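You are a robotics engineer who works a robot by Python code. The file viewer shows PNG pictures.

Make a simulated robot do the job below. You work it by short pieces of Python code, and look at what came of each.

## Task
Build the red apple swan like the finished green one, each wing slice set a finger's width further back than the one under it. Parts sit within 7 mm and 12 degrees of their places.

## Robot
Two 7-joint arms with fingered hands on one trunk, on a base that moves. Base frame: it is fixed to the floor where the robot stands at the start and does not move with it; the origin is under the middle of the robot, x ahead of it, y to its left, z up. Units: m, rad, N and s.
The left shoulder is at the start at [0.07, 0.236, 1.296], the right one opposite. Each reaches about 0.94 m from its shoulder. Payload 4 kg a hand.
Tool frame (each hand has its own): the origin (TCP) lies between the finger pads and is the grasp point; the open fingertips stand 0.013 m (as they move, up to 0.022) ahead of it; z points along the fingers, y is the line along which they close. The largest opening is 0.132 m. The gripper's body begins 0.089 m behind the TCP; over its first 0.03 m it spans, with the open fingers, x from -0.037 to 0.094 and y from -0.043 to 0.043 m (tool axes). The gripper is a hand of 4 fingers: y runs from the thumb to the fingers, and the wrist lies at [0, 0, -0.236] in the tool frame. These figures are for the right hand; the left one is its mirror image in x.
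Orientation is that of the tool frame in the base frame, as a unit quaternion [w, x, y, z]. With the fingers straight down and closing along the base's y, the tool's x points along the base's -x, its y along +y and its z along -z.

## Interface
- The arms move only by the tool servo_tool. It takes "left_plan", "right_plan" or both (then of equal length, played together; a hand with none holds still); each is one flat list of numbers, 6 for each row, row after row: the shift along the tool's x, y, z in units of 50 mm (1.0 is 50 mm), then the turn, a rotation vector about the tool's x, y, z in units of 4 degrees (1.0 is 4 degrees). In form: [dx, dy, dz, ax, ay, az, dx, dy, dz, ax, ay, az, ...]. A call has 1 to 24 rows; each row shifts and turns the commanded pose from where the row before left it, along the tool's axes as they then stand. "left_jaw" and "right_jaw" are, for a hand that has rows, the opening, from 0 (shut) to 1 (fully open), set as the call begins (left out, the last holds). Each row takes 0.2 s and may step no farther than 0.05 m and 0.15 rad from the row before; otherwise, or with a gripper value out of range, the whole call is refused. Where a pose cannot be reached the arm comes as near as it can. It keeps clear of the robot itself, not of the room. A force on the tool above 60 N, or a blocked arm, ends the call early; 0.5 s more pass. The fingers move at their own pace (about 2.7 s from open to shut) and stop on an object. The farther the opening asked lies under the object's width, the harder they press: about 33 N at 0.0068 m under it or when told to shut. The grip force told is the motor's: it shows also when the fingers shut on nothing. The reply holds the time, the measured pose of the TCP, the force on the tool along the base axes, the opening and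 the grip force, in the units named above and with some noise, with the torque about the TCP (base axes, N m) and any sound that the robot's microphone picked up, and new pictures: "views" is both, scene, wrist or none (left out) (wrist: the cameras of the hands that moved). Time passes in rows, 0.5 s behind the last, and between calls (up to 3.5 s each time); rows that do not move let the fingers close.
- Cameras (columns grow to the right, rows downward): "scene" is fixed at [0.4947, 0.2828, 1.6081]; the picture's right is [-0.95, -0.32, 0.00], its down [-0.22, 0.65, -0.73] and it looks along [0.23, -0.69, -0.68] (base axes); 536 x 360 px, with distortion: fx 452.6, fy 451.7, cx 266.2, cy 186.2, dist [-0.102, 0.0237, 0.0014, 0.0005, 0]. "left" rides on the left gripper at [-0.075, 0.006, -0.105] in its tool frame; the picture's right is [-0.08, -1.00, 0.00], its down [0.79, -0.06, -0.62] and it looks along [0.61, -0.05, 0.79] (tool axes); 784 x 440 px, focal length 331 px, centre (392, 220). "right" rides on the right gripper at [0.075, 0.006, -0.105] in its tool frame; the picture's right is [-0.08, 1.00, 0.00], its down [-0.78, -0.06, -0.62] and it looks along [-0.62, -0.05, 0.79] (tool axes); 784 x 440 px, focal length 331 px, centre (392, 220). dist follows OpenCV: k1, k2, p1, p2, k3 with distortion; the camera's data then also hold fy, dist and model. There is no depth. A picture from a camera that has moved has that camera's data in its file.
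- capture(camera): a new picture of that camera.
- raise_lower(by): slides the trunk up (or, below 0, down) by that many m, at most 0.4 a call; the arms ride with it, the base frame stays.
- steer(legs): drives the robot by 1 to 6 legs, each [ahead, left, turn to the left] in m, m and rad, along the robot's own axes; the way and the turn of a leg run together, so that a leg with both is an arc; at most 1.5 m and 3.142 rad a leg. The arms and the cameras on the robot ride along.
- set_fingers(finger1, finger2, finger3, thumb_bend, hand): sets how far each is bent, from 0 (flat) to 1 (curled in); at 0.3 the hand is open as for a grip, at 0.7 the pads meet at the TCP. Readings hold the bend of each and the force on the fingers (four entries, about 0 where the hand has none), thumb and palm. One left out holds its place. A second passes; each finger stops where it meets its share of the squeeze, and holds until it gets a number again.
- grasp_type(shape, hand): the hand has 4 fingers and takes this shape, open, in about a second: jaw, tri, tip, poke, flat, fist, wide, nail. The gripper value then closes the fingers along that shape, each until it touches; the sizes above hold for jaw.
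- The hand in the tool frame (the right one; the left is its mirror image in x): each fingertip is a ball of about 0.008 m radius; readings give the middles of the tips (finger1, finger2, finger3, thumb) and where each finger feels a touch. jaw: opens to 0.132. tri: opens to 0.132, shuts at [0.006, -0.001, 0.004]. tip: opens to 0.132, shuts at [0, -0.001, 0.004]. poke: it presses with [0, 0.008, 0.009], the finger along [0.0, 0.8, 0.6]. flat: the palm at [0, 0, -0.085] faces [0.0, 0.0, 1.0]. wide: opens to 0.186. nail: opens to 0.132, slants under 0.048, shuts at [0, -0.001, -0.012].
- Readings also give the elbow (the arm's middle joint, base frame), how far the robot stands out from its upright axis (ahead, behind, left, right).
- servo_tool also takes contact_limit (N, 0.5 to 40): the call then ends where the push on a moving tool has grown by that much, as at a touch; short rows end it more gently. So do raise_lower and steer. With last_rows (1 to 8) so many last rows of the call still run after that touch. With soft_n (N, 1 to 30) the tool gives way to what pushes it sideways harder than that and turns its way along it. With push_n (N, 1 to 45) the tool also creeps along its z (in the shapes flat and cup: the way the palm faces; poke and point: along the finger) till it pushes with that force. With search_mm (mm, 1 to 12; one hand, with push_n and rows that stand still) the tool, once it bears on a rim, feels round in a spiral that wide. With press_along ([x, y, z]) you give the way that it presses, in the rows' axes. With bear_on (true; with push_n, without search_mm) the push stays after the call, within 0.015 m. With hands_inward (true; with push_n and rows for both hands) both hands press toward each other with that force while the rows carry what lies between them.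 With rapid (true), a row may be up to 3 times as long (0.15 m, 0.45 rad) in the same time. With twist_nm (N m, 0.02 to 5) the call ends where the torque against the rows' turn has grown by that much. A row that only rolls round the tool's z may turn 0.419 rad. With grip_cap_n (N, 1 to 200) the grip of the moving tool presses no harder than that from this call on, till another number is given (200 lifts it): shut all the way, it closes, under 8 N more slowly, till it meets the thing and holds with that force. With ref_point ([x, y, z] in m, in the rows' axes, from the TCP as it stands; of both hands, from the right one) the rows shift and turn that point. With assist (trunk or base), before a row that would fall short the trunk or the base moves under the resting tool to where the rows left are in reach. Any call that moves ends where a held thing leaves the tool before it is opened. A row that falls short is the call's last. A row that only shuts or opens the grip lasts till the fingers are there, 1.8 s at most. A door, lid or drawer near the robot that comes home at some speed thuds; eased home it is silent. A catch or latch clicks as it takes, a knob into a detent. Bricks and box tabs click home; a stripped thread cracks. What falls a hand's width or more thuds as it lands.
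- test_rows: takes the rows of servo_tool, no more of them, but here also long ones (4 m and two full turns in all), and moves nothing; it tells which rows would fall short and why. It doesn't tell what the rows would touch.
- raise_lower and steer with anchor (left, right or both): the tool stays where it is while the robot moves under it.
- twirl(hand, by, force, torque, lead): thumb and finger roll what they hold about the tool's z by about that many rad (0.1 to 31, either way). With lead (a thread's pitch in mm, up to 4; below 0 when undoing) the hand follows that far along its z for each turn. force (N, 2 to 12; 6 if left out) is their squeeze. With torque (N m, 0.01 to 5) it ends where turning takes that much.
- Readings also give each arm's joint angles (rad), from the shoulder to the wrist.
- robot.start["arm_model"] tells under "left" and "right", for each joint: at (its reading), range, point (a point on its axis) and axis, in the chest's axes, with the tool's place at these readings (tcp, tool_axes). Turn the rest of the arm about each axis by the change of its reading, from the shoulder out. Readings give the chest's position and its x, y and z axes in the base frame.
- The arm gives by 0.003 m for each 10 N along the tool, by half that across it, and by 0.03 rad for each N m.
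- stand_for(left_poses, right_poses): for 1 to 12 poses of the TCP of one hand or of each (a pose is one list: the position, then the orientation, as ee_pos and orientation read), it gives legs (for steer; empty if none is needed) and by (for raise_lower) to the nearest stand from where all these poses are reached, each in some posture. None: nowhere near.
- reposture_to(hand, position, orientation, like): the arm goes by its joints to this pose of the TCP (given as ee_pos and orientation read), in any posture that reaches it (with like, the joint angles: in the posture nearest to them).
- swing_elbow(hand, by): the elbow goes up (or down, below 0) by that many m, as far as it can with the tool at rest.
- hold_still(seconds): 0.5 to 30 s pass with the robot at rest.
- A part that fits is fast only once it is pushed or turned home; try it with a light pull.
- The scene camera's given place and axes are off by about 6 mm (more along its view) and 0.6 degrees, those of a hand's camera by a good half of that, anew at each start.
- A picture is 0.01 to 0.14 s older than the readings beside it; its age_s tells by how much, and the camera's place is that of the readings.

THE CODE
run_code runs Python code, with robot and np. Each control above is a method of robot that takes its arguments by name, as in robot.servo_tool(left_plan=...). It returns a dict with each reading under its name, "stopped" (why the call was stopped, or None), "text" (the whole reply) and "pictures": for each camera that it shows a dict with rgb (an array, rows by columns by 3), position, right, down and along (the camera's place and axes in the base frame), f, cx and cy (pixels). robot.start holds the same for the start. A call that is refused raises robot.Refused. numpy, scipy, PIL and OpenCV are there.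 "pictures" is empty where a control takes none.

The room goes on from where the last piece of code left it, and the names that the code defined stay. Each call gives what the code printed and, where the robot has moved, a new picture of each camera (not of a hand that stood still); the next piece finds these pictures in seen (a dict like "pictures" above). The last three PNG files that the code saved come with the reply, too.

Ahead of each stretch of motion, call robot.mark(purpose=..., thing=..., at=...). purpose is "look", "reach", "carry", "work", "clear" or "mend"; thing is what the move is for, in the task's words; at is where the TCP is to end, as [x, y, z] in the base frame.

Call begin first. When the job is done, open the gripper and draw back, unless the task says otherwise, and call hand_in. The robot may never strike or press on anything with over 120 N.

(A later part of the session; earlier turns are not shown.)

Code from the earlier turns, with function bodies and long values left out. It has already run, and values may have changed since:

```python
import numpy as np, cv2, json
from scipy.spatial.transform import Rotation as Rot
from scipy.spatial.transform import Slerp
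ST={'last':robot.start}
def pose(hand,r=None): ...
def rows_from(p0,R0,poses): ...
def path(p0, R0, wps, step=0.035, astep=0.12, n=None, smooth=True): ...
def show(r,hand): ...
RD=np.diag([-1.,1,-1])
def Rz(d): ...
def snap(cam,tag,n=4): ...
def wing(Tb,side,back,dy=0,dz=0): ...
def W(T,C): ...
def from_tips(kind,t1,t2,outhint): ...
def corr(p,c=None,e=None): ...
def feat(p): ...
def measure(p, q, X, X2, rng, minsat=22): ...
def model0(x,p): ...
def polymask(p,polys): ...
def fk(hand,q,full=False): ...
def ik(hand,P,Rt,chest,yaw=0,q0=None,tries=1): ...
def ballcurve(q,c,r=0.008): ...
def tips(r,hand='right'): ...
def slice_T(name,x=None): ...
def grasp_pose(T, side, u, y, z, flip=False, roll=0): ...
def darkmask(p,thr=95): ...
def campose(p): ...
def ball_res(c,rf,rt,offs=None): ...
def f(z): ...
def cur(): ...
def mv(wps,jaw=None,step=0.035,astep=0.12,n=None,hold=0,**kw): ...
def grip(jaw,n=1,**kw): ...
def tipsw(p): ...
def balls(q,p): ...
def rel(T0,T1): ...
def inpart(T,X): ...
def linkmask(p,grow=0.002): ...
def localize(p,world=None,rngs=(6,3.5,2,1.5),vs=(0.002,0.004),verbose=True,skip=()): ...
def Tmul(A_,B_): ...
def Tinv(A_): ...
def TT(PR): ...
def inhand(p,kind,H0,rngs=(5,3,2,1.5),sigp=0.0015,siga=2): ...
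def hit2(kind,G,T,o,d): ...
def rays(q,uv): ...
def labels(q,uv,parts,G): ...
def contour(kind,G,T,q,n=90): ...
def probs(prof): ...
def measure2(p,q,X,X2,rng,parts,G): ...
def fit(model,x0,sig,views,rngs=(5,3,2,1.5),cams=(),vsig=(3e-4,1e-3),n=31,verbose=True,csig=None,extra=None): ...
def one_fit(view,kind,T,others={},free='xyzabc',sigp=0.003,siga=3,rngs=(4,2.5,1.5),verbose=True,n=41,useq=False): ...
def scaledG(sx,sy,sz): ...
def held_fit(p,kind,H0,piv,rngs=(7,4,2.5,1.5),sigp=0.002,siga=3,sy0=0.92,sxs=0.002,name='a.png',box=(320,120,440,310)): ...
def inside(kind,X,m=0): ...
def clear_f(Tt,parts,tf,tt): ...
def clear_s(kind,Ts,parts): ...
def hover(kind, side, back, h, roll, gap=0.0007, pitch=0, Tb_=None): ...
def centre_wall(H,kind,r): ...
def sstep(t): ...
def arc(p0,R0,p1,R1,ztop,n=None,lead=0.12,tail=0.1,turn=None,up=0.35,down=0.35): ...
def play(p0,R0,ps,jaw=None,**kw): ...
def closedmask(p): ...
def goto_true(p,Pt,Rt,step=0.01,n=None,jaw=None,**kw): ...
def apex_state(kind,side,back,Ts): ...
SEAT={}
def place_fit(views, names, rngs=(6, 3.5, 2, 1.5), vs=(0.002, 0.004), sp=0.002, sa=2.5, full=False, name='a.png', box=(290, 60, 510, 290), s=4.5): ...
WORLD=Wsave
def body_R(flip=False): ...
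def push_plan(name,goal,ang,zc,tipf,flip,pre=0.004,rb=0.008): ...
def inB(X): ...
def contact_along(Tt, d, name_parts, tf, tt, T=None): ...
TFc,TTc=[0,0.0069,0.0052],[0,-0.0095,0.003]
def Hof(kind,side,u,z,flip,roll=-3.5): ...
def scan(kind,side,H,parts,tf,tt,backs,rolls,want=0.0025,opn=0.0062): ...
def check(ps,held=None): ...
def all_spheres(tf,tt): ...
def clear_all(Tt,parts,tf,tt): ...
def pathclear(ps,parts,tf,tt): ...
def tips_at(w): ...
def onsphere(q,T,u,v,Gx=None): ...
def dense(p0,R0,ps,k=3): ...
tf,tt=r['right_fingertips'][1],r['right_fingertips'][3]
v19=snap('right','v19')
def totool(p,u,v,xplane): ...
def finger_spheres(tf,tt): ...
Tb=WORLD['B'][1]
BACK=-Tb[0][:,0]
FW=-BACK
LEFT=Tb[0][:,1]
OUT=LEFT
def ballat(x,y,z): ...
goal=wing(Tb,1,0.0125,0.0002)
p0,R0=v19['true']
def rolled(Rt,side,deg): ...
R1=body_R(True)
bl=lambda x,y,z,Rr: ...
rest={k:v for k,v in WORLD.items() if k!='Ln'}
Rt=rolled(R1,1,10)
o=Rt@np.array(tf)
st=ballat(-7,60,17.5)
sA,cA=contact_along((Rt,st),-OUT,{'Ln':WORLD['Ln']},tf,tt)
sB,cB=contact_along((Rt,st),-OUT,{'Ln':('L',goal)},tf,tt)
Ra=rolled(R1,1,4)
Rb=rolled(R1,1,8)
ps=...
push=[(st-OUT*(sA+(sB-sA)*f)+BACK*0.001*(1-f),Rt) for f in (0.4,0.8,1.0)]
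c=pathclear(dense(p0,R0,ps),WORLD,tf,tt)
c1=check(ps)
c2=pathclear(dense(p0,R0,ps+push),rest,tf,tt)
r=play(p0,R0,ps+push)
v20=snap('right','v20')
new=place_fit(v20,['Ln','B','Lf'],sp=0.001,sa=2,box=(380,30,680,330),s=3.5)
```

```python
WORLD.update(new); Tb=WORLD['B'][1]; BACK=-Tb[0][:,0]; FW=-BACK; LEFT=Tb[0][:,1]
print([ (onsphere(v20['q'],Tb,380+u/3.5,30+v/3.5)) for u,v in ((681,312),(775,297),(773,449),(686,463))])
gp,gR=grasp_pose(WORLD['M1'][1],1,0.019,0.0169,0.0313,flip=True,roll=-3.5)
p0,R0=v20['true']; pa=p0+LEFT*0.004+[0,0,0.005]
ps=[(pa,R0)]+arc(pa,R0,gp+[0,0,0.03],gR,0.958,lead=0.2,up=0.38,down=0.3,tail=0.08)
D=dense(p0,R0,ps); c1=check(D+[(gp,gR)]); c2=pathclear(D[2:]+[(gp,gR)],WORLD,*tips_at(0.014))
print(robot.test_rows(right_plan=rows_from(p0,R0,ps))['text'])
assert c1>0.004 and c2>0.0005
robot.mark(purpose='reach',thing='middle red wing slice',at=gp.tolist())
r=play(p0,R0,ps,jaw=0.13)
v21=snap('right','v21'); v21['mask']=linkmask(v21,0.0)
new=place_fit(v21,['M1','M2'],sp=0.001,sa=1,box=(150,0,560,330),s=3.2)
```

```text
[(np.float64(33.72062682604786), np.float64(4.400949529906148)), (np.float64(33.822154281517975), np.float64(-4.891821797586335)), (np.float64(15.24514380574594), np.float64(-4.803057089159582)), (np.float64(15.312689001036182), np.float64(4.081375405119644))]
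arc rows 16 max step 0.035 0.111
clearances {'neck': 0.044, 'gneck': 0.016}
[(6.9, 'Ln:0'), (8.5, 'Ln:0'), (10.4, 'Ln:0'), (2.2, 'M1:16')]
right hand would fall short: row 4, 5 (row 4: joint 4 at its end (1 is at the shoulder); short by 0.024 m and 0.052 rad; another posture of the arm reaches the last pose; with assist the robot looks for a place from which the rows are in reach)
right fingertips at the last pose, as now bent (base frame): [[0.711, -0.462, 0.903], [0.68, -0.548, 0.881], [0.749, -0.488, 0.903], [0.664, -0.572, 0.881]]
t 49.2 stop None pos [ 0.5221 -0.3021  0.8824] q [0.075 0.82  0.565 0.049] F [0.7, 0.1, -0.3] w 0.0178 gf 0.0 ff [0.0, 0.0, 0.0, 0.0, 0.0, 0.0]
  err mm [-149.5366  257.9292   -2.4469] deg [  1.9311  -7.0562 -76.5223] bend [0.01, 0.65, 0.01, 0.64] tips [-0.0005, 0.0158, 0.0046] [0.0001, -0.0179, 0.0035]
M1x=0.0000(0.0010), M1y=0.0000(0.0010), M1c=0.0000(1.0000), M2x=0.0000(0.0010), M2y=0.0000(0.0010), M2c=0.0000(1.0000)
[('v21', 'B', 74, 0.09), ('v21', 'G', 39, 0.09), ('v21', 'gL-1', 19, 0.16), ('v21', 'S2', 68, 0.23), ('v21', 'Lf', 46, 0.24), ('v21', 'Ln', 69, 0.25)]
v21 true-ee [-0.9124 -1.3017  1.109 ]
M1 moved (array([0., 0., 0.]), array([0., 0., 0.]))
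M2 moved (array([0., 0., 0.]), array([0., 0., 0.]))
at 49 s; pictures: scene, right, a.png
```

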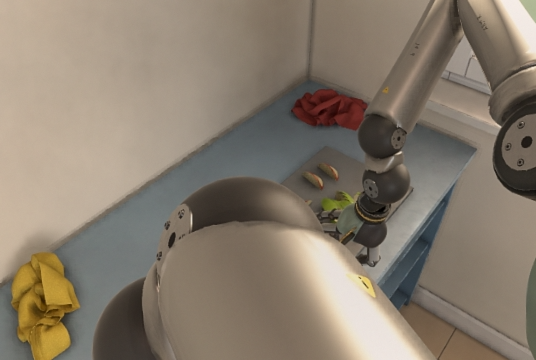

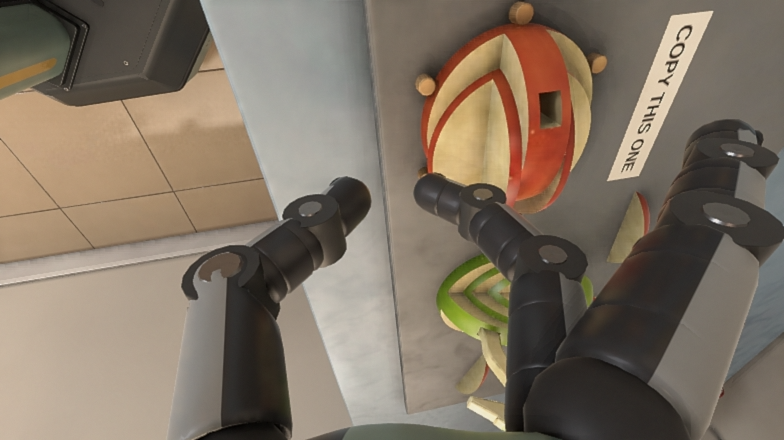

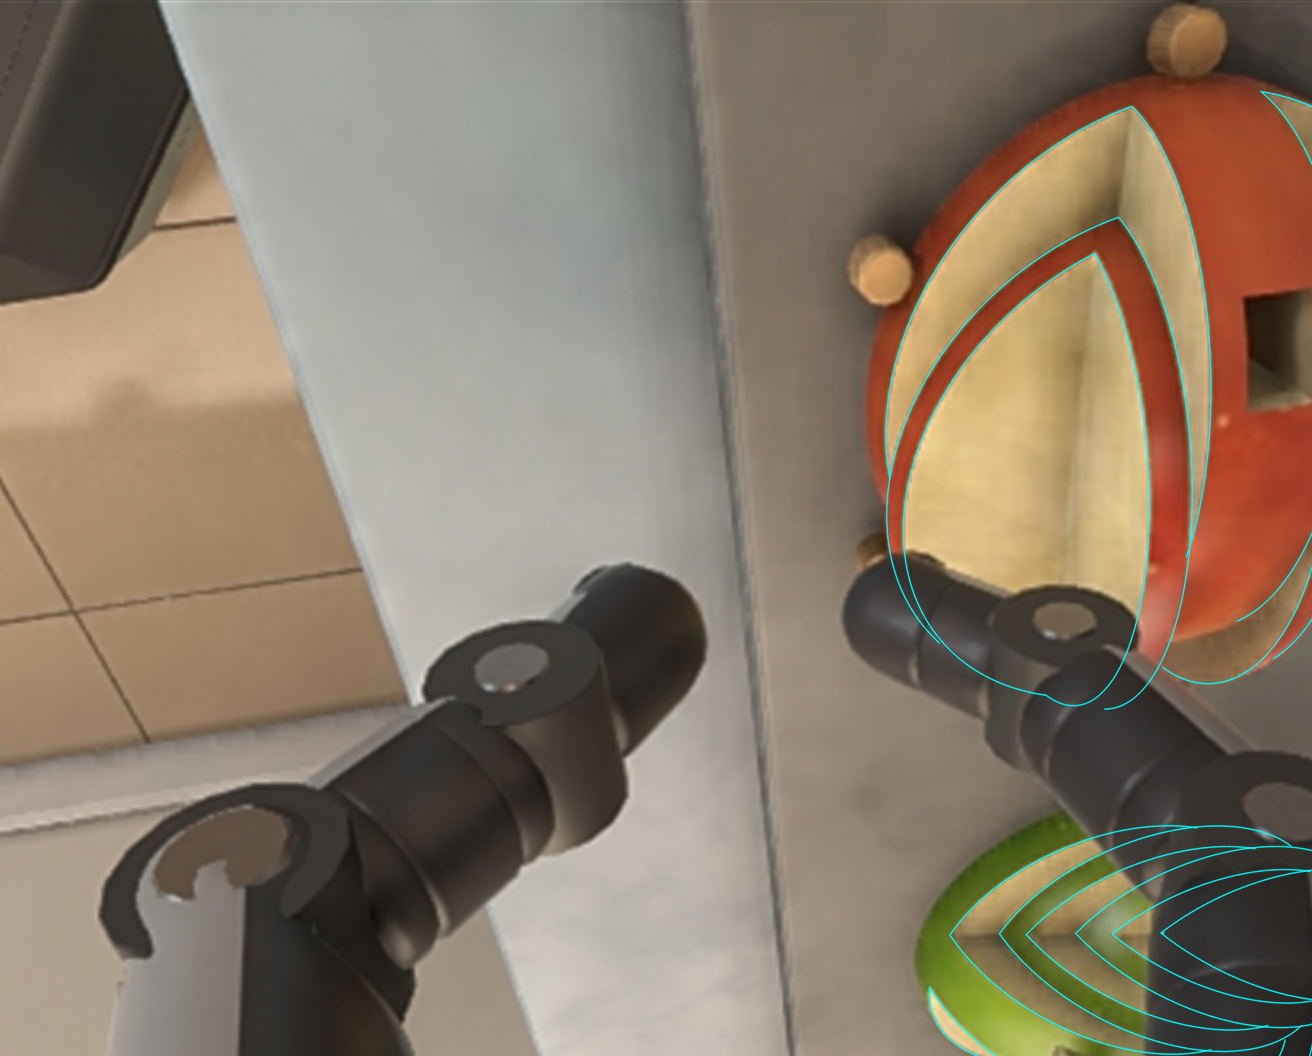

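```python
print(r['text'][:300]); print(r['right_joint angles'],r['chest position'])
def reach_ok(p0,R0,ps):
    tx=robot.test_rows(right_plan=rows_from(p0,R0,ps))['text']; ok=tx.startswith('every row'); 
    if not ok: print(tx)
    return ok
def spline(p0,R0,wps,N):
    from scipy.interpolate import PchipInterpolator
    P=np.array([p0]+[w[0] for w in wps]); Rs=Rot.from_matrix([R0]+[w[1] for w in wps])
    L=[max(np.linalg.norm(P[i+1]-P[i])/0.035,(Rs[i].inv()*Rs[i+1]).magnitude()/0.13) for i in range(len(wps))]; s=np.r_[0,np.cumsum(L)]
    N=N or int(np.ceil(s[-1]+1.8)); w=np.ones(N); w[0]=0.55; w[-1]=0.35; w[-2]=0.75
    t=np.minimum(np.cumsum(w)/w.sum()*s[-1],s[-1]); f=PchipInterpolator(s,P); sl=Slerp(s,Rs)
    return [(f(x),sl(x).as_matrix()) for x in t]
p0,R0=v21['true']
ps=spline(p0,R0,[(np.array([0.548,-0.318,0.905]),Rz(-103)@RD),(np.array([0.605,-0.385,0.935]),Rz(-85)@RD),(np.array([0.660,-0.51,0.93]),Rz(-50)@RD),(gp+[0,0,0.03],gR)],None)
D=dense(p0,R0,ps); c1=check(D+[(gp,gR)]); c2=pathclear(D[2:]+[(gp,gR)],WORLD,*tips_at(0.016)); ok=reach_ok(p0,R0,ps); print(len(ps))
assert c1>0.008 and c2>0.0005 and ok
r=play(p0,R0,ps,jaw=0.13)
v22=snap('right','v22'); v22['mask']=linkmask(v22,0.0)
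new=place_fit(v22,['M1','M2'],sp=0.001,sa=1,box=(150,0,560,330),s=3.2)
```

```text
time_s: 49.2
left_ee_pos: [0.5824, 0.1938, 1.1495]
left_orientation: [-0.002, -0.224, 0.975, 0.0]
left_contact_force: [0.0, 0.0, -0.1]
left_ft_torque: [0.01, -0.02, 0.0]
left_grip_width: 0.132
left_grasp_force: 0.0
left_shape: jaw
left_bend: [0.3, 0.3, 0.3, 0.3]
left_finger forces: [0.0, 0.0, 0.0, 0
[0.459, 1.906, -1.272, 2.513, -0.763, -0.562, 2.871] [0.1393, -0.0002, 1.2981]
clearances {'neck': 0.053, 'gneck': 0.032}
[(2.2, 'M1:16')]
14
t 52.5 stop None pos [ 0.6715 -0.5598  0.8855] q [0.009 0.298 0.954 0.029] F [0.2, -0.1, -0.9] w 0.0178 gf 0.1 ff [0.0, 0.0, 0.0, 0.0, 0.1, 0.0]
  err mm [-0.1366  0.2292  0.6531] deg [-0.0126  0.0164 -0.4395] bend [0.01, 0.65, 0.01, 0.64] tips [-0.0005, 0.0158, 0.0046] [0.0001, -0.0179, 0.0035]
M1x=0.0000(0.0007), M1y=-0.0003(0.0007), M1c=0.1549(0.2433), M2x=-0.0001(0.0007), M2y=0.0000(0.0007), M2c=0.0062(0.2487)
[('v22', 'M1', 122, 0.21), ('v22', 'M2', 144, 0.16)]
v22 true-ee [-1.4478 -2.362   0.2052]
M1 moved (array([ 0.0872, -0.3003,  0.    ]), array([0.    , 0.    , 0.1549]))
M2 moved (array([-0.063,  0.042,  0.   ]), array([0.    , 0.    , 0.0062]))
at 52 s; pictures: scene, right, a.png
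```

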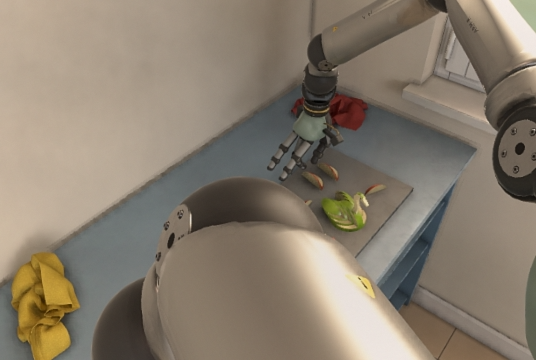

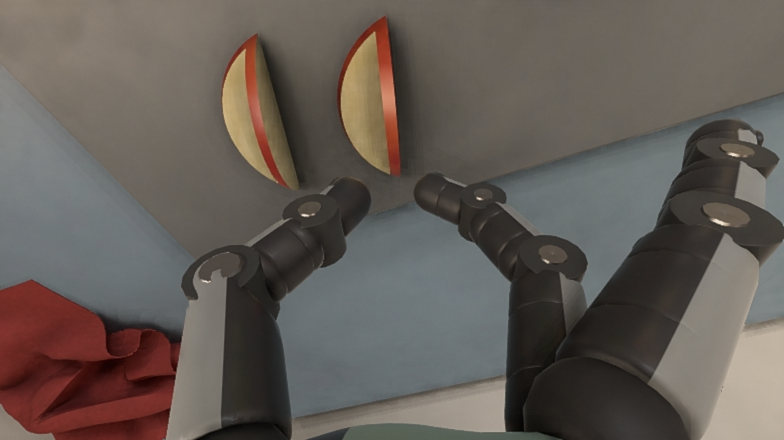

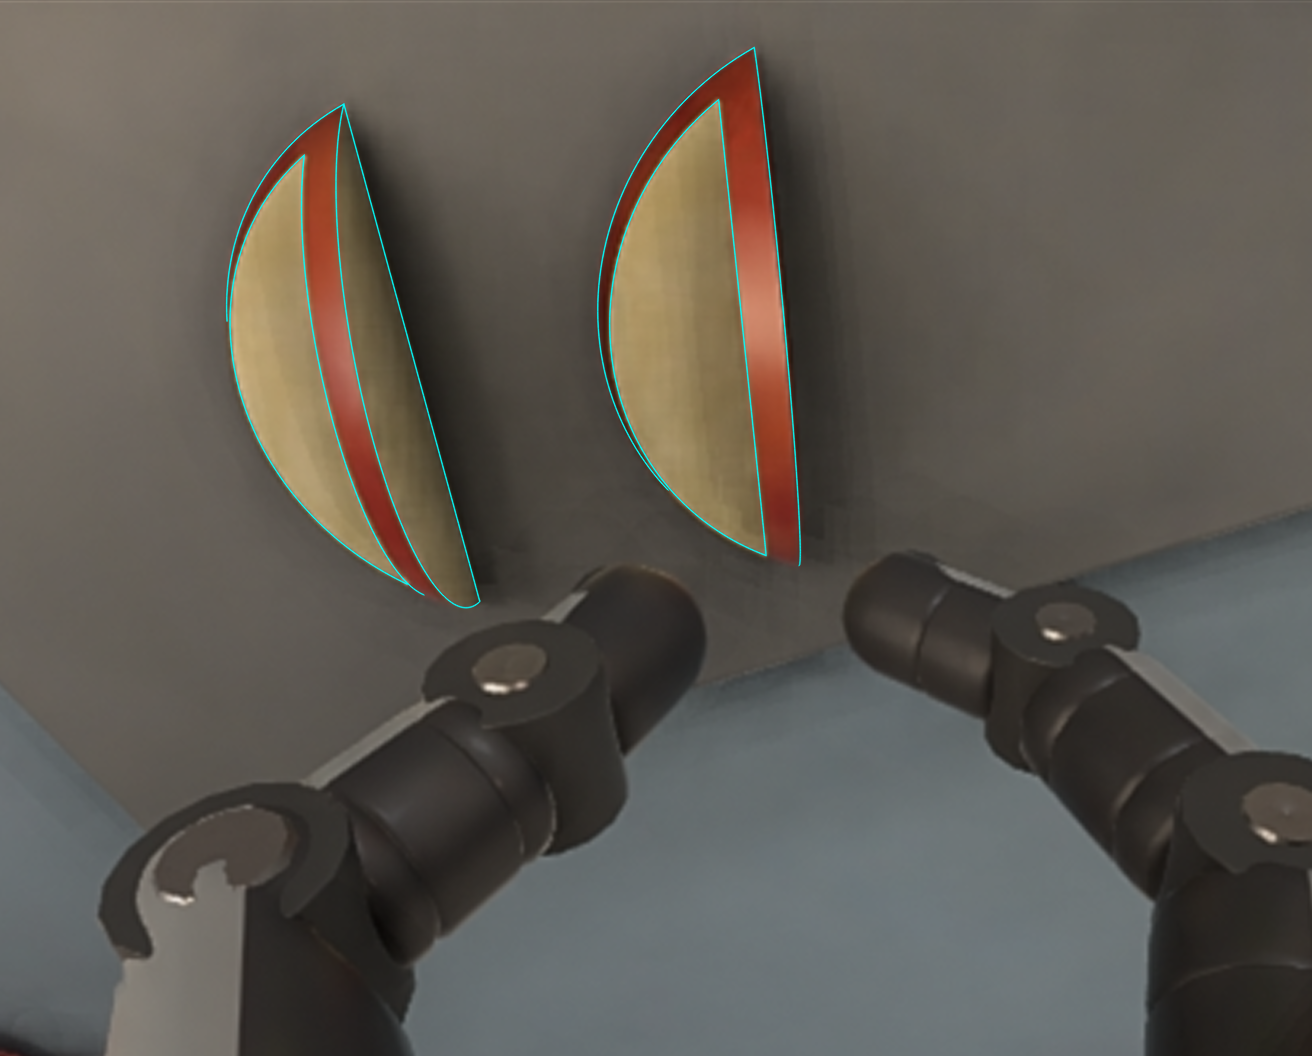

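```python
WORLD.update(new)
gp,gR=grasp_pose(WORLD['M1'][1],1,0.019,0.0169,0.0313,flip=True,roll=-3.5)
robot.mark(purpose='reach',thing='middle red wing slice',at=gp.tolist())
r=goto_true(v22,gp,gR,step=0.012); print(r.get('right_touch'))
v23=snap('right','v23'); v23['mask']=linkmask(v23,0.0)
new=place_fit(v23,['M1'],sp=0.001,sa=1,box=(260,20,480,240),s=4,name='b.png'); T=new['M1'][1]
tp=inpart(T,W(TT(v23['true']),np.array(r['right_fingertips'])))[[1,3]]; print(tp,np.hypot(tp[:,0],tp[:,2]))
d=gp-v23['true'][0]; print('rest',d*1000)
assert np.linalg.norm(d)<0.002
P,Rm=v23['true']
r=robot.servo_tool(right_plan=rows_from(P,Rm,[(P+d,Rm)]*5),right_jaw=0.0,grip_cap_n=4.5); ST['last']=r; show(r,'right'); print(r['right_fingertips'],r.get('right_touch'))
v24=snap('right','v24'); v24['mask']=closedmask(v24)
H24,a=held_fit(v24,'M',Tmul(Tinv((Rm,P+d)),T),[-0.019,0.021,0.031],sy0=0.9,rngs=(6,4,2.5,1.5),sigp=0.001,siga=1.5,box=(290,0,450,230))
```

```text
t 53.9 stop None pos [ 0.6718 -0.5574  0.8551] q [0.007 0.293 0.956 0.027] F [0.6, 0.1, 0.2] w 0.0178 gf 0.0 ff [0.1, 0.0, 0.0, 0.0, 0.2, 0.0]
  rows 5 step err mm [-1.4479 -0.047   0.4583] tips [-0.0005, 0.0158, 0.0046] [0.0001, -0.0179, 0.0035]
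None
M1x=0.0001(0.0001), M1y=-0.0001(0.0001), M1c=-0.0190(0.1580)
[('v23', 'M1', 107, 0.16), ('v23', 'M2', 123, 0.18)]
v23 true-ee [-0.4249 -1.9314 -0.395 ]
M1 moved (array([ 0.0453, -0.11  ,  0.    ]), array([ 0.   ,  0.   , -0.019]))
[[-19.0539   0.845   32.0663]
 [-18.3148  34.545   31.0545]] [37.3001 36.0529]
rest [ 0.425  -0.3837  0.1419]
t 55.8 stop None pos [ 0.6741 -0.5585  0.8546] q [0.008 0.29  0.957 0.027] F [0.8, -0.1, -0.6] w 0.0018 gf 4.4 ff [0.0, 3.0, 0.0, 0.0, 3.4, 0.1]
[[0.0231, 0.0868, 0.0003], [0.0004, 0.0076, 0.005], [-0.0228, 0.0873, 0.0001], [-0.0001, -0.0089, 0.0028]] [None, [-0.0001, 0.0011, 0.0045], None, [0.0008, -0.0042, 0.005]]
x=0.0001(0.0003), y=0.0006(0.0001), z=0.0002(0.0008), a=-0.9009(0.3621), b=1.1935(1.0107), c=-0.7991(0.1891), sx=1.0001(0.0020), sy=0.8870(0.0083)
[('v24', 'it', 92, 0.1)]
tips [[-18.7, 8.5, 30.9], [-19.3, 25.1, 32.3]] rot in tool [-0.9051 -1.2374  0.7239]
at 56 s; pictures: scene, right, b.png, a.png
```

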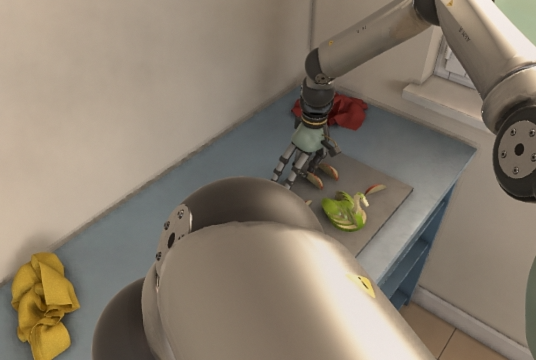

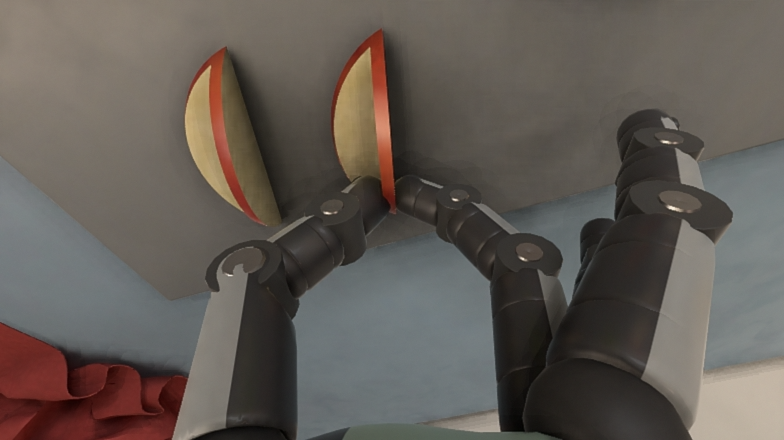

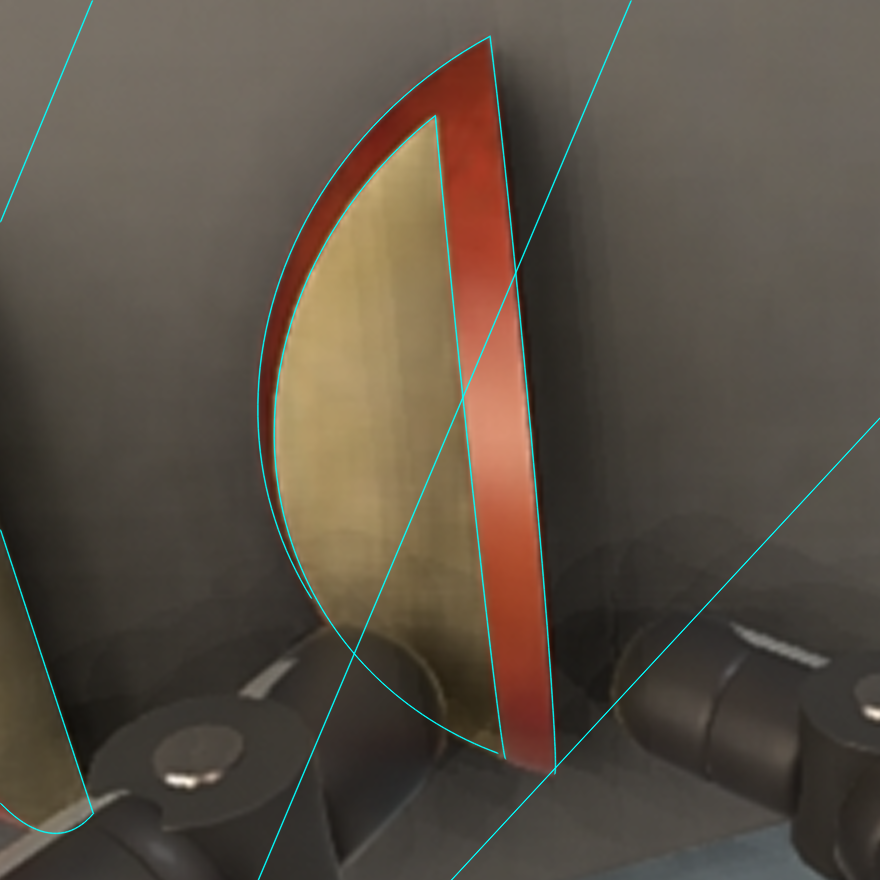

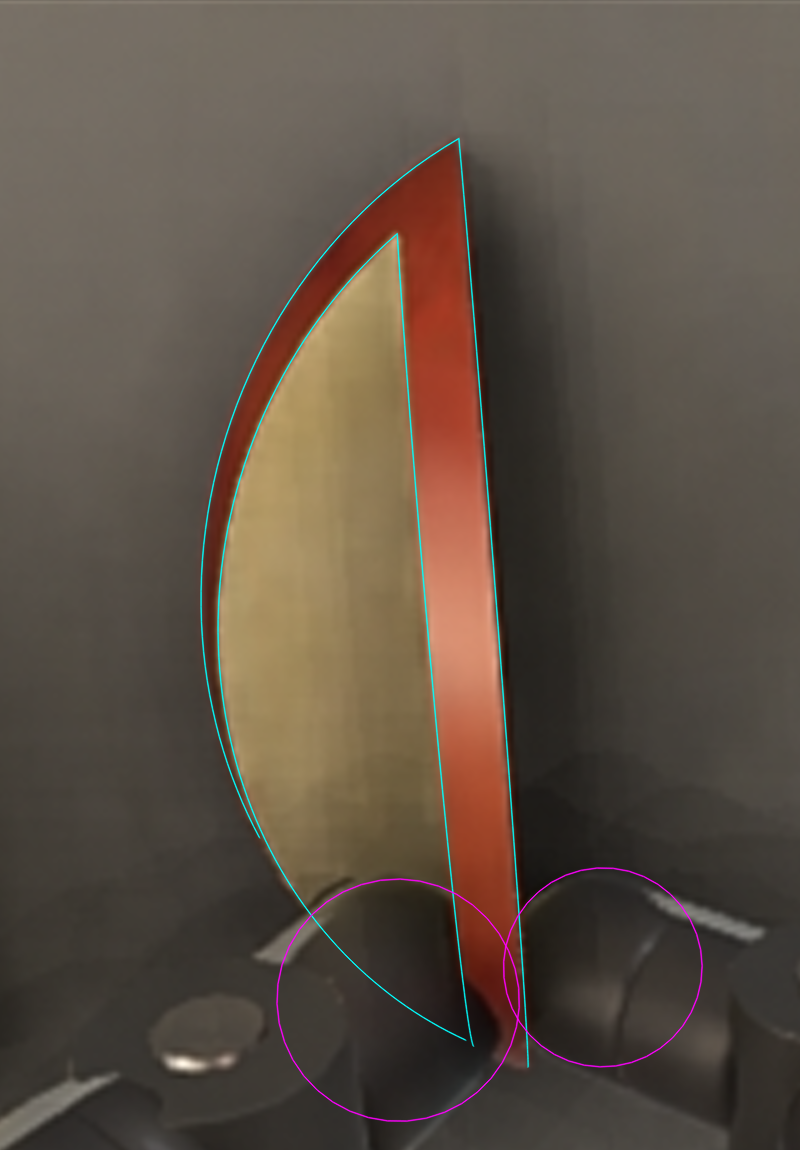

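```python
del WORLD['M1']
HM=centre_wall(H24,'M',v24['r']); HM=(HM[0]@Rot.from_euler('y',-0.8,degrees=True).as_matrix(),HM[1])
RED=lambda:{k:v for k,v in WORLD.items() if k in('B','Lf','Ln','Mn','Mf','Sn','Sf')}
scan('M',1,HM,RED(),TFc,TTc,[0.032,0.034,0.036,0.038],[0,4,7])
def carry_path(p0,R0,Tt,mids,held):
    ps=spline(p0,R0,mids+[(Tt[1],Tt[0])],None); D=dense(p0,R0,ps)
    c1=check(D,held); c2=pathclear(D,WORLD,TFc,TTc); c3=[round(float(clear_s(held[0],Tmul(TT(x),held[1]),WORLD))*1000,1) for x in D[::2]+D[-1:]]; print(c3); ok=reach_ok(p0,R0,ps)
    rw=np.array(rows_from(p0,R0,ps)).reshape(-1,6); print('rows',len(ps),np.linalg.norm(rw[:,:3],axis=1).max()*0.05,np.linalg.norm(rw[:,3:],axis=1).max()*np.radians(4))
    return ps,(c1>0.008 and c2>0.004 and min(c3)>2 and ok)
Ts=hover('M',1,0.036,0.003+0.017,4,gap=0.004); Tt=Tmul(Ts,Tinv(HM))
p0,R0=pose('right')
ps,ok=carry_path(p0,R0,Tt,[(p0+[0,0.002,0.025],R0),(np.array([0.66,-0.50,0.925]),Rz(-55)@RD),(np.array([0.61,-0.40,0.932]),Rz(-88)@RD),(Tt[1]+[0.004,-0.001,0.026],Tt[0])],('M',HM)); print(ok)
```

```text
back 32.0 roll 0 h 6.5 comfall 6.5 lowest 6.5 2.6 Ln:0 3.2 Ln:0
back 32.0 roll 4 h 6.0 comfall 5.5 lowest 4.1 2.6 Ln:0 2.9 Ln:0
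back 32.0 roll 7 h 5.5 comfall 4.6 lowest 2.2 2.6 Ln:0 2.7 Ln:0
back 34.0 roll 0 h 4.5 comfall 4.5 lowest 4.5 2.7 Ln:0 3.2 Ln:0
back 34.0 roll 4 h 4.0 comfall 3.5 lowest 2.1 2.8 Ln:0 3.0 Ln:0
back 34.0 roll 7 h 3.5 comfall 2.6 lowest 0.2 2.8 Ln:0 2.8 Ln:0
back 36.0 roll 0 h 2.0 comfall 2.0 lowest 2.0 2.6 Ln:0 3.1 Ln:0
back 36.0 roll 4 h 2.0 comfall 1.5 lowest 0.1 3.0 Ln:0 3.2 Ln:0
back 36.0 roll 7 h 3.0 comfall 2.1 lowest -0.3 3.9 Ln:0 3.9 Ln:0
back 38.0 roll 0 h 0.5 comfall 0.5 lowest 0.5 3.3 Ln:0 3.7 Ln:0
back 38.0 roll 4 h 2.0 comfall 1.5 lowest 0.1 4.6 Ln:0 4.7 Ln:0
back 38.0 roll 7 h 3.0 comfall 2.1 lowest -0.3 5.4 Ln:0 5.4 Ln:0
clearances {'neck': 0.071, 'gneck': 0.03}
[]
[28.9, 30.5, 31.7, 33.8, 37.2, 38.9, 40.8, 42.1, 43.5, 45.8, 49.0, 46.9, 41.1, 37.1, 33.1, 30.0, 27.0, 22.6, 16.2, 7.4, 3.6, 4.0]
rows 14 0.026742115272621117 0.1224334922292871
True
at 56 s; pictures: scene
```

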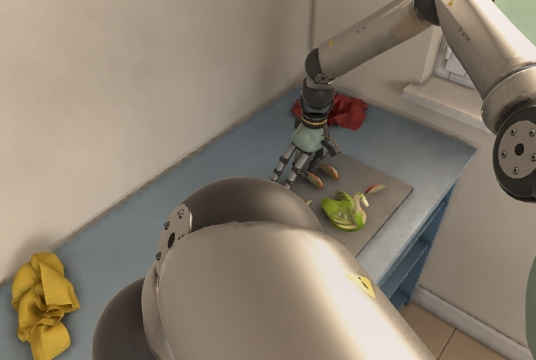

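```python
robot.mark(purpose='carry',thing='middle red wing slice',at=(Tt[1]-[0,0,0.017]).tolist())
r=play(p0,R0,ps); print(r.get('right_touch'))
def held_view(tag,kind,side,back,H,piv,names,box=(290,0,620,350),hb=(290,0,450,230),sy0=0.85,siga=1.5,mask=None):
    v=snap('right',tag); v['mask']=closedmask(v) if mask is None else mask(v)
    v['mask']|=polymask(v,[[(565,220),(610,205),(600,300),(560,300)]])
    Hn,a=held_fit(v,kind,H,piv,sy0=sy0,rngs=(6,4,2.5,1.5),sigp=0.001,siga=siga,box=hb,name='b.png')
    v['extra']={'_held':(kind,Tmul(TT(campose(v)),Hn))}
    new=place_fit(v,names,sp=0.0006,sa=0.6,box=box,s=3.2)
    return v,Hn,new
v25,H25,new=held_view('v25','M',1,0.024,H24,[-0.019,0.021,0.031],['B','Lf','Ln'])
apex_state('M',1,0.024,Tmul(TT(v25['true']),centre_wall(H25,'M',v25['r'])))
```

```text
t 59.1 stop None pos [ 0.5441 -0.3641  0.8866] q [0.045 0.821 0.569 0.036] F [-0.5, 0.2, -0.2] w 0.0017 gf 4.3 ff [0.0, 3.0, 0.0, 0.0, 3.1, 0.0]
  err mm [-1.69    0.4583 -2.0038] deg [ 0.1717  0.0371 -0.2365] bend [0.19, 0.71, 0.19, 0.69] tips [0.0004, 0.0076, 0.005] [-0.0001, -0.0089, 0.0028]
[None, [0.0005, 0.0005, 0.0039], None, [0.0, -0.0037, 0.0042]]
x=0.0001(0.0003), y=0.0001(0.0001), z=0.0001(0.0009), a=0.0434(0.5367), b=0.1245(1.3499), c=-0.0030(0.2378), sx=1.0000(0.0020), sy=0.8749(0.0120)
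[('v25', 'it', 63, 0.09)]
tips [[-18.7, 8.4, 30.8], [-19.4, 25.0, 32.2]] rot in tool [ 0.0446 -0.1241 -0.0019]
Bx=-0.0001(0.0003), By=-0.0001(0.0002), Bc=-0.1381(0.3741), Lfx=0.0004(0.0002), Lfy=-0.0001(0.0002), Lfc=-0.5199(0.2051), Lnx=0.0001(0.0002), Lny=-0.0003(0.0002), Lnc=-0.3271(0.2195)
[('v25', 'B', 17, 0.11), ('v25', 'G', 52, 0.16), ('v25', 'gL1', 8, 0.21), ('v25', 'gM1', 7, 0.37), ('v25', 'gS1', 1, 0.86), ('v25', 'gL-1', 47, 0.18), ('v25', 'gM-1', 34, 0.24), ('v25', 'gS-1', 5, 0.32), ('v25', 'S1', 30, 0.12), ('v25', 'S2', 19, 0.3), ('v25', 'Lf', 65, 0.23), ('v25', 'Ln', 49, 0.2)]
v25 true-ee [ 0.2752 -1.3014  0.4661]
B moved (array([-0.1323, -0.0594,  0.    ]), array([ 0.    ,  0.    , -0.1381]))
L side -1: back 12.3 (nominal 12), gap 0.8, up 0.0, roll out -0.0, nose down -0.0, nose out 0.5
L side 1: back 13.6 (nominal 12), gap -0.3, up 0.0, roll out -0.0, nose down 0.0, nose out -0.3
M side 1: back 37.0 (nominal 24), gap 5.1, up 18.6, roll out 3.7, nose down 0.8, nose out -0.2
at 59 s; pictures: scene, right, b.png, a.png
```

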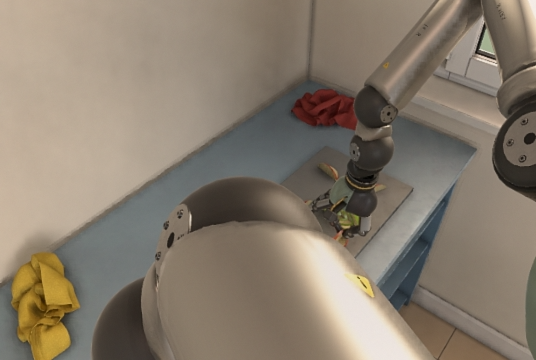

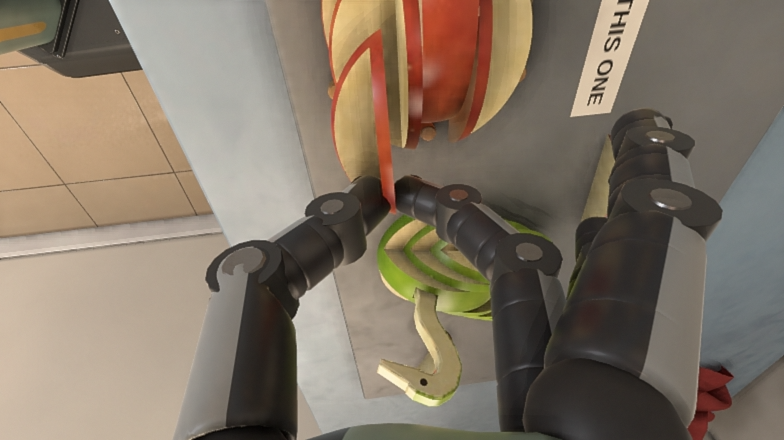

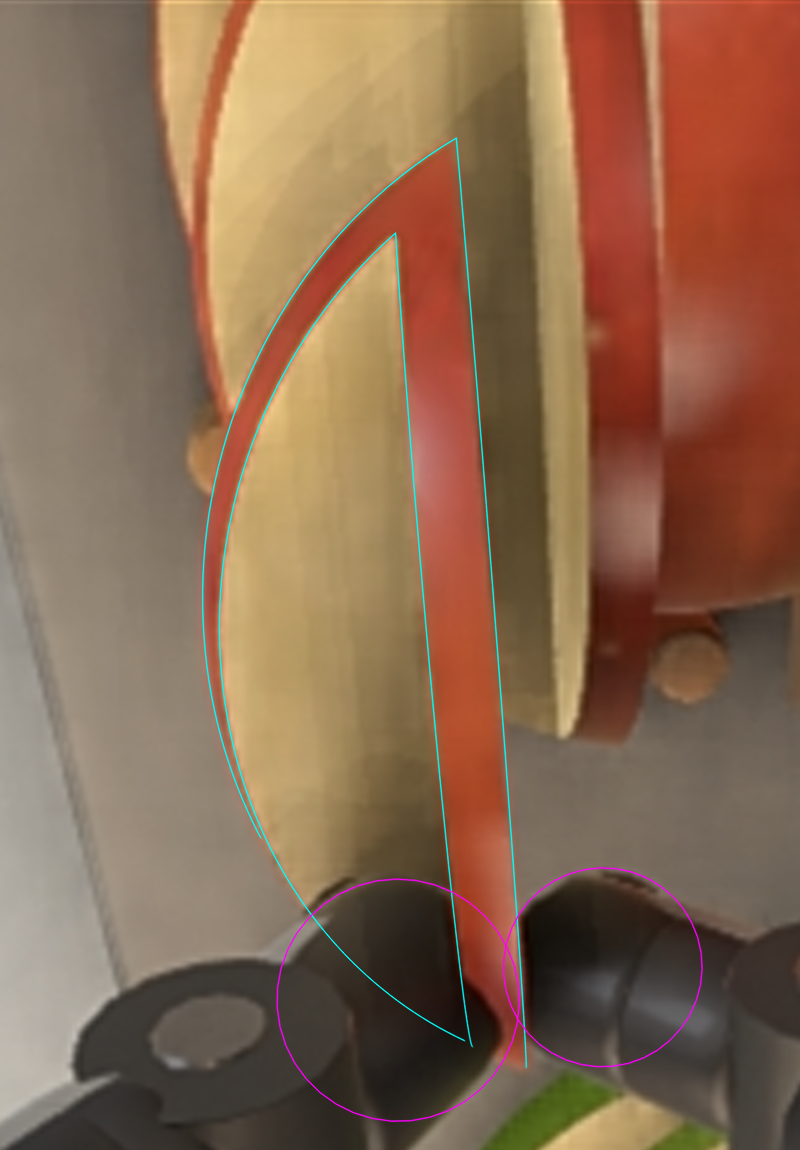

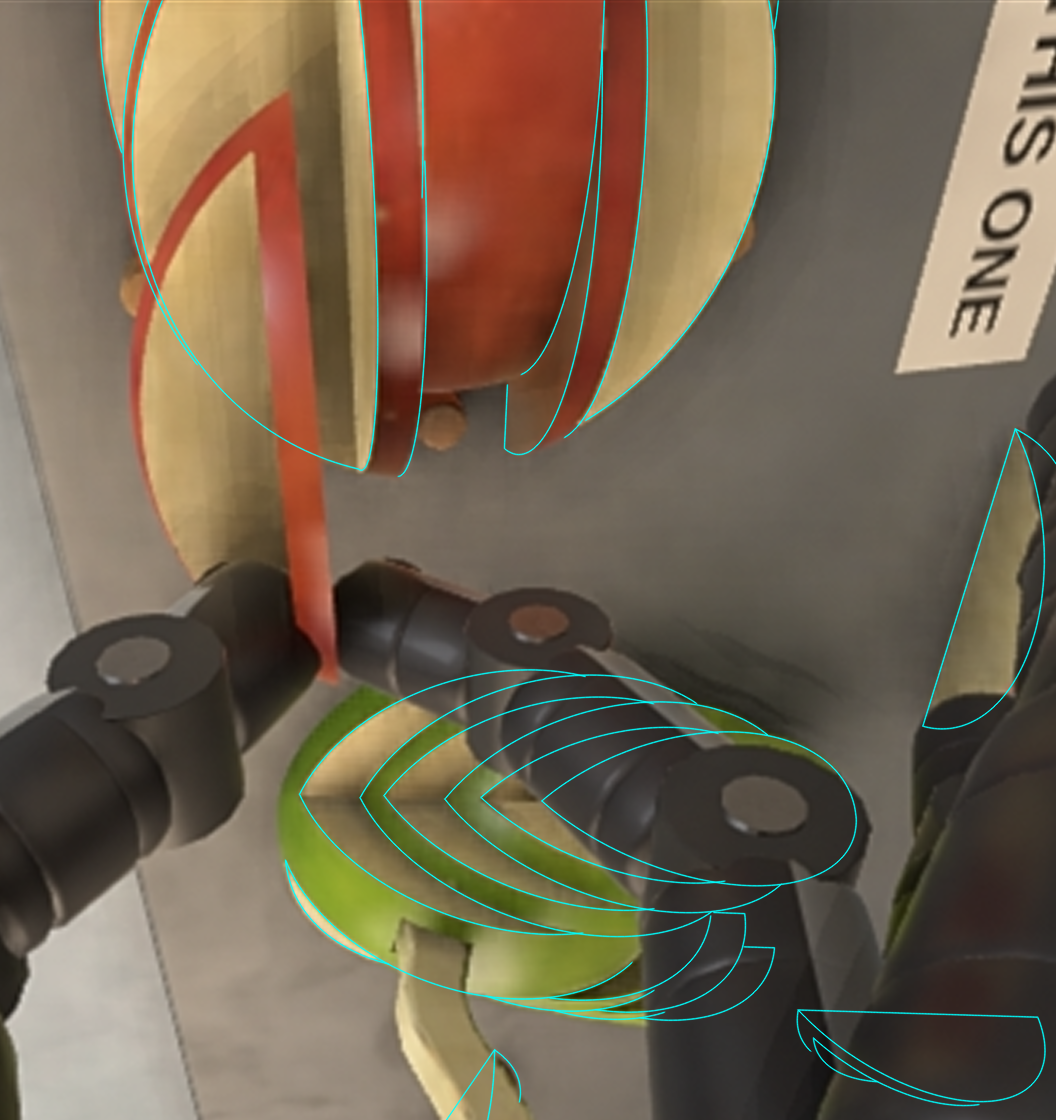

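```python
WORLD.update(new); Tb=WORLD['B'][1]; BACK=-Tb[0][:,0]; FW=-BACK; LEFT=Tb[0][:,1]
HM=centre_wall(H25,'M',v25['r']); HM=(HM[0]@Rot.from_euler('y',-0.6,degrees=True).as_matrix(),HM[1])
Ts=hover('M',1,0.0357,0.003,4,gap=0.0005); Tt=Tmul(Ts,Tinv(HM))
p0,R0=v25['true']; ps=path(p0,R0,[(Tt[1],Tt[0])],0.008); c=pathclear(ps,WORLD,TFc,TTc); print([clear_s('M',Tmul(TT(x),HM),RED()) for x in ps])
assert c>0.002 and check(ps)>0.003 and reach_ok(p0,R0,ps)
r=goto_true(v25,Tt[1],Tt[0],step=0.008); print(r.get('right_touch'))
v26,H26,new=held_view('v26','M',1,0.024,H25,[-0.019,0.021,0.031],['B','Lf','Ln'])
apex_state('M',1,0.024,Tmul(TT(v26['true']),centre_wall(H26,'M',v26['r']))); print(clear_all(TT(v26['true']),WORLD,*tips_at(0.011)))
```

```text
[(8.4, 'Ln:0'), (4.9, 'Ln:0'), (3.4, 'Ln:0')]
[np.float64(0.00433651752495429), np.float64(0.0026117600828044693), np.float64(0.0013195926179901969), np.float64(0.0007170113209863556)]
clearances {'neck': 0.057, 'gneck': 0.043}
t 60.2 stop None pos [ 0.5499 -0.3668  0.8737] q [0.05  0.819 0.57  0.038] F [0.4, -0.2, -0.3] w 0.0017 gf 4.0 ff [0.0, 2.9, 0.0, 0.0, 3.2, 0.0]
  rows 4 step err mm [ 1.1735 -2.3176  2.7465] tips [0.0004, 0.0076, 0.005] [-0.0001, -0.0089, 0.0028]
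[None, [0.0, 0.0017, 0.0036], None, [-0.0003, -0.0037, 0.0037]]
x=-0.0000(0.0003), y=-0.0001(0.0001), z=0.0001(0.0009), a=-0.0298(0.4892), b=0.0816(1.3860), c=0.1285(0.2029), sx=1.0000(0.0020), sy=0.8780(0.0111)
[('v26', 'it', 57, 0.07)]
tips [[-18.8, 8.5, 30.7], [-19.4, 25.1, 32.1]] rot in tool [-0.0261 -0.0756 -0.1329]
Bx=0.0000(0.0002), By=0.0003(0.0002), Bc=0.1196(0.3189), Lfx=-0.0001(0.0002), Lfy=-0.0002(0.0001), Lfc=0.0940(0.1848), Lnx=0.0002(0.0002), Lny=0.0004(0.0001), Lnc=0.0380(0.1913)
[('v26', 'B', 19, 0.12), ('v26', 'G', 53, 0.16), ('v26', 'gL1', 8, 0.29), ('v26', 'gM1', 6, 0.09), ('v26', 'gL-1', 52, 0.16), ('v26', 'gM-1', 40, 0.26), ('v26', 'gS-1', 8, 0.17), ('v26', 'S1', 20, 0.08), ('v26', 'S2', 44, 0.25), ('v26', 'Lf', 63, 0.22), ('v26', 'Ln', 51, 0.2)]
v26 true-ee [-1.1577  0.7854 -0.9821]
B moved (array([0.0379, 0.3355, 0.    ]), array([0.    , 0.    , 0.1196]))
L side -1: back 12.0 (nominal 12), gap 0.6, up 0.0, roll out -0.0, nose down -0.0, nose out 0.3
L side 1: back 13.3 (nominal 12), gap 0.1, up 0.0, roll out -0.0, nose down 0.0, nose out -0.1
M side 1: back 35.9 (nominal 24), gap 0.7, up 4.4, roll out 4.3, nose down 0.8, nose out 0.4
(0.005, 'Ln:0')
at 60 s; pictures: scene, right, b.png, a.png
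```

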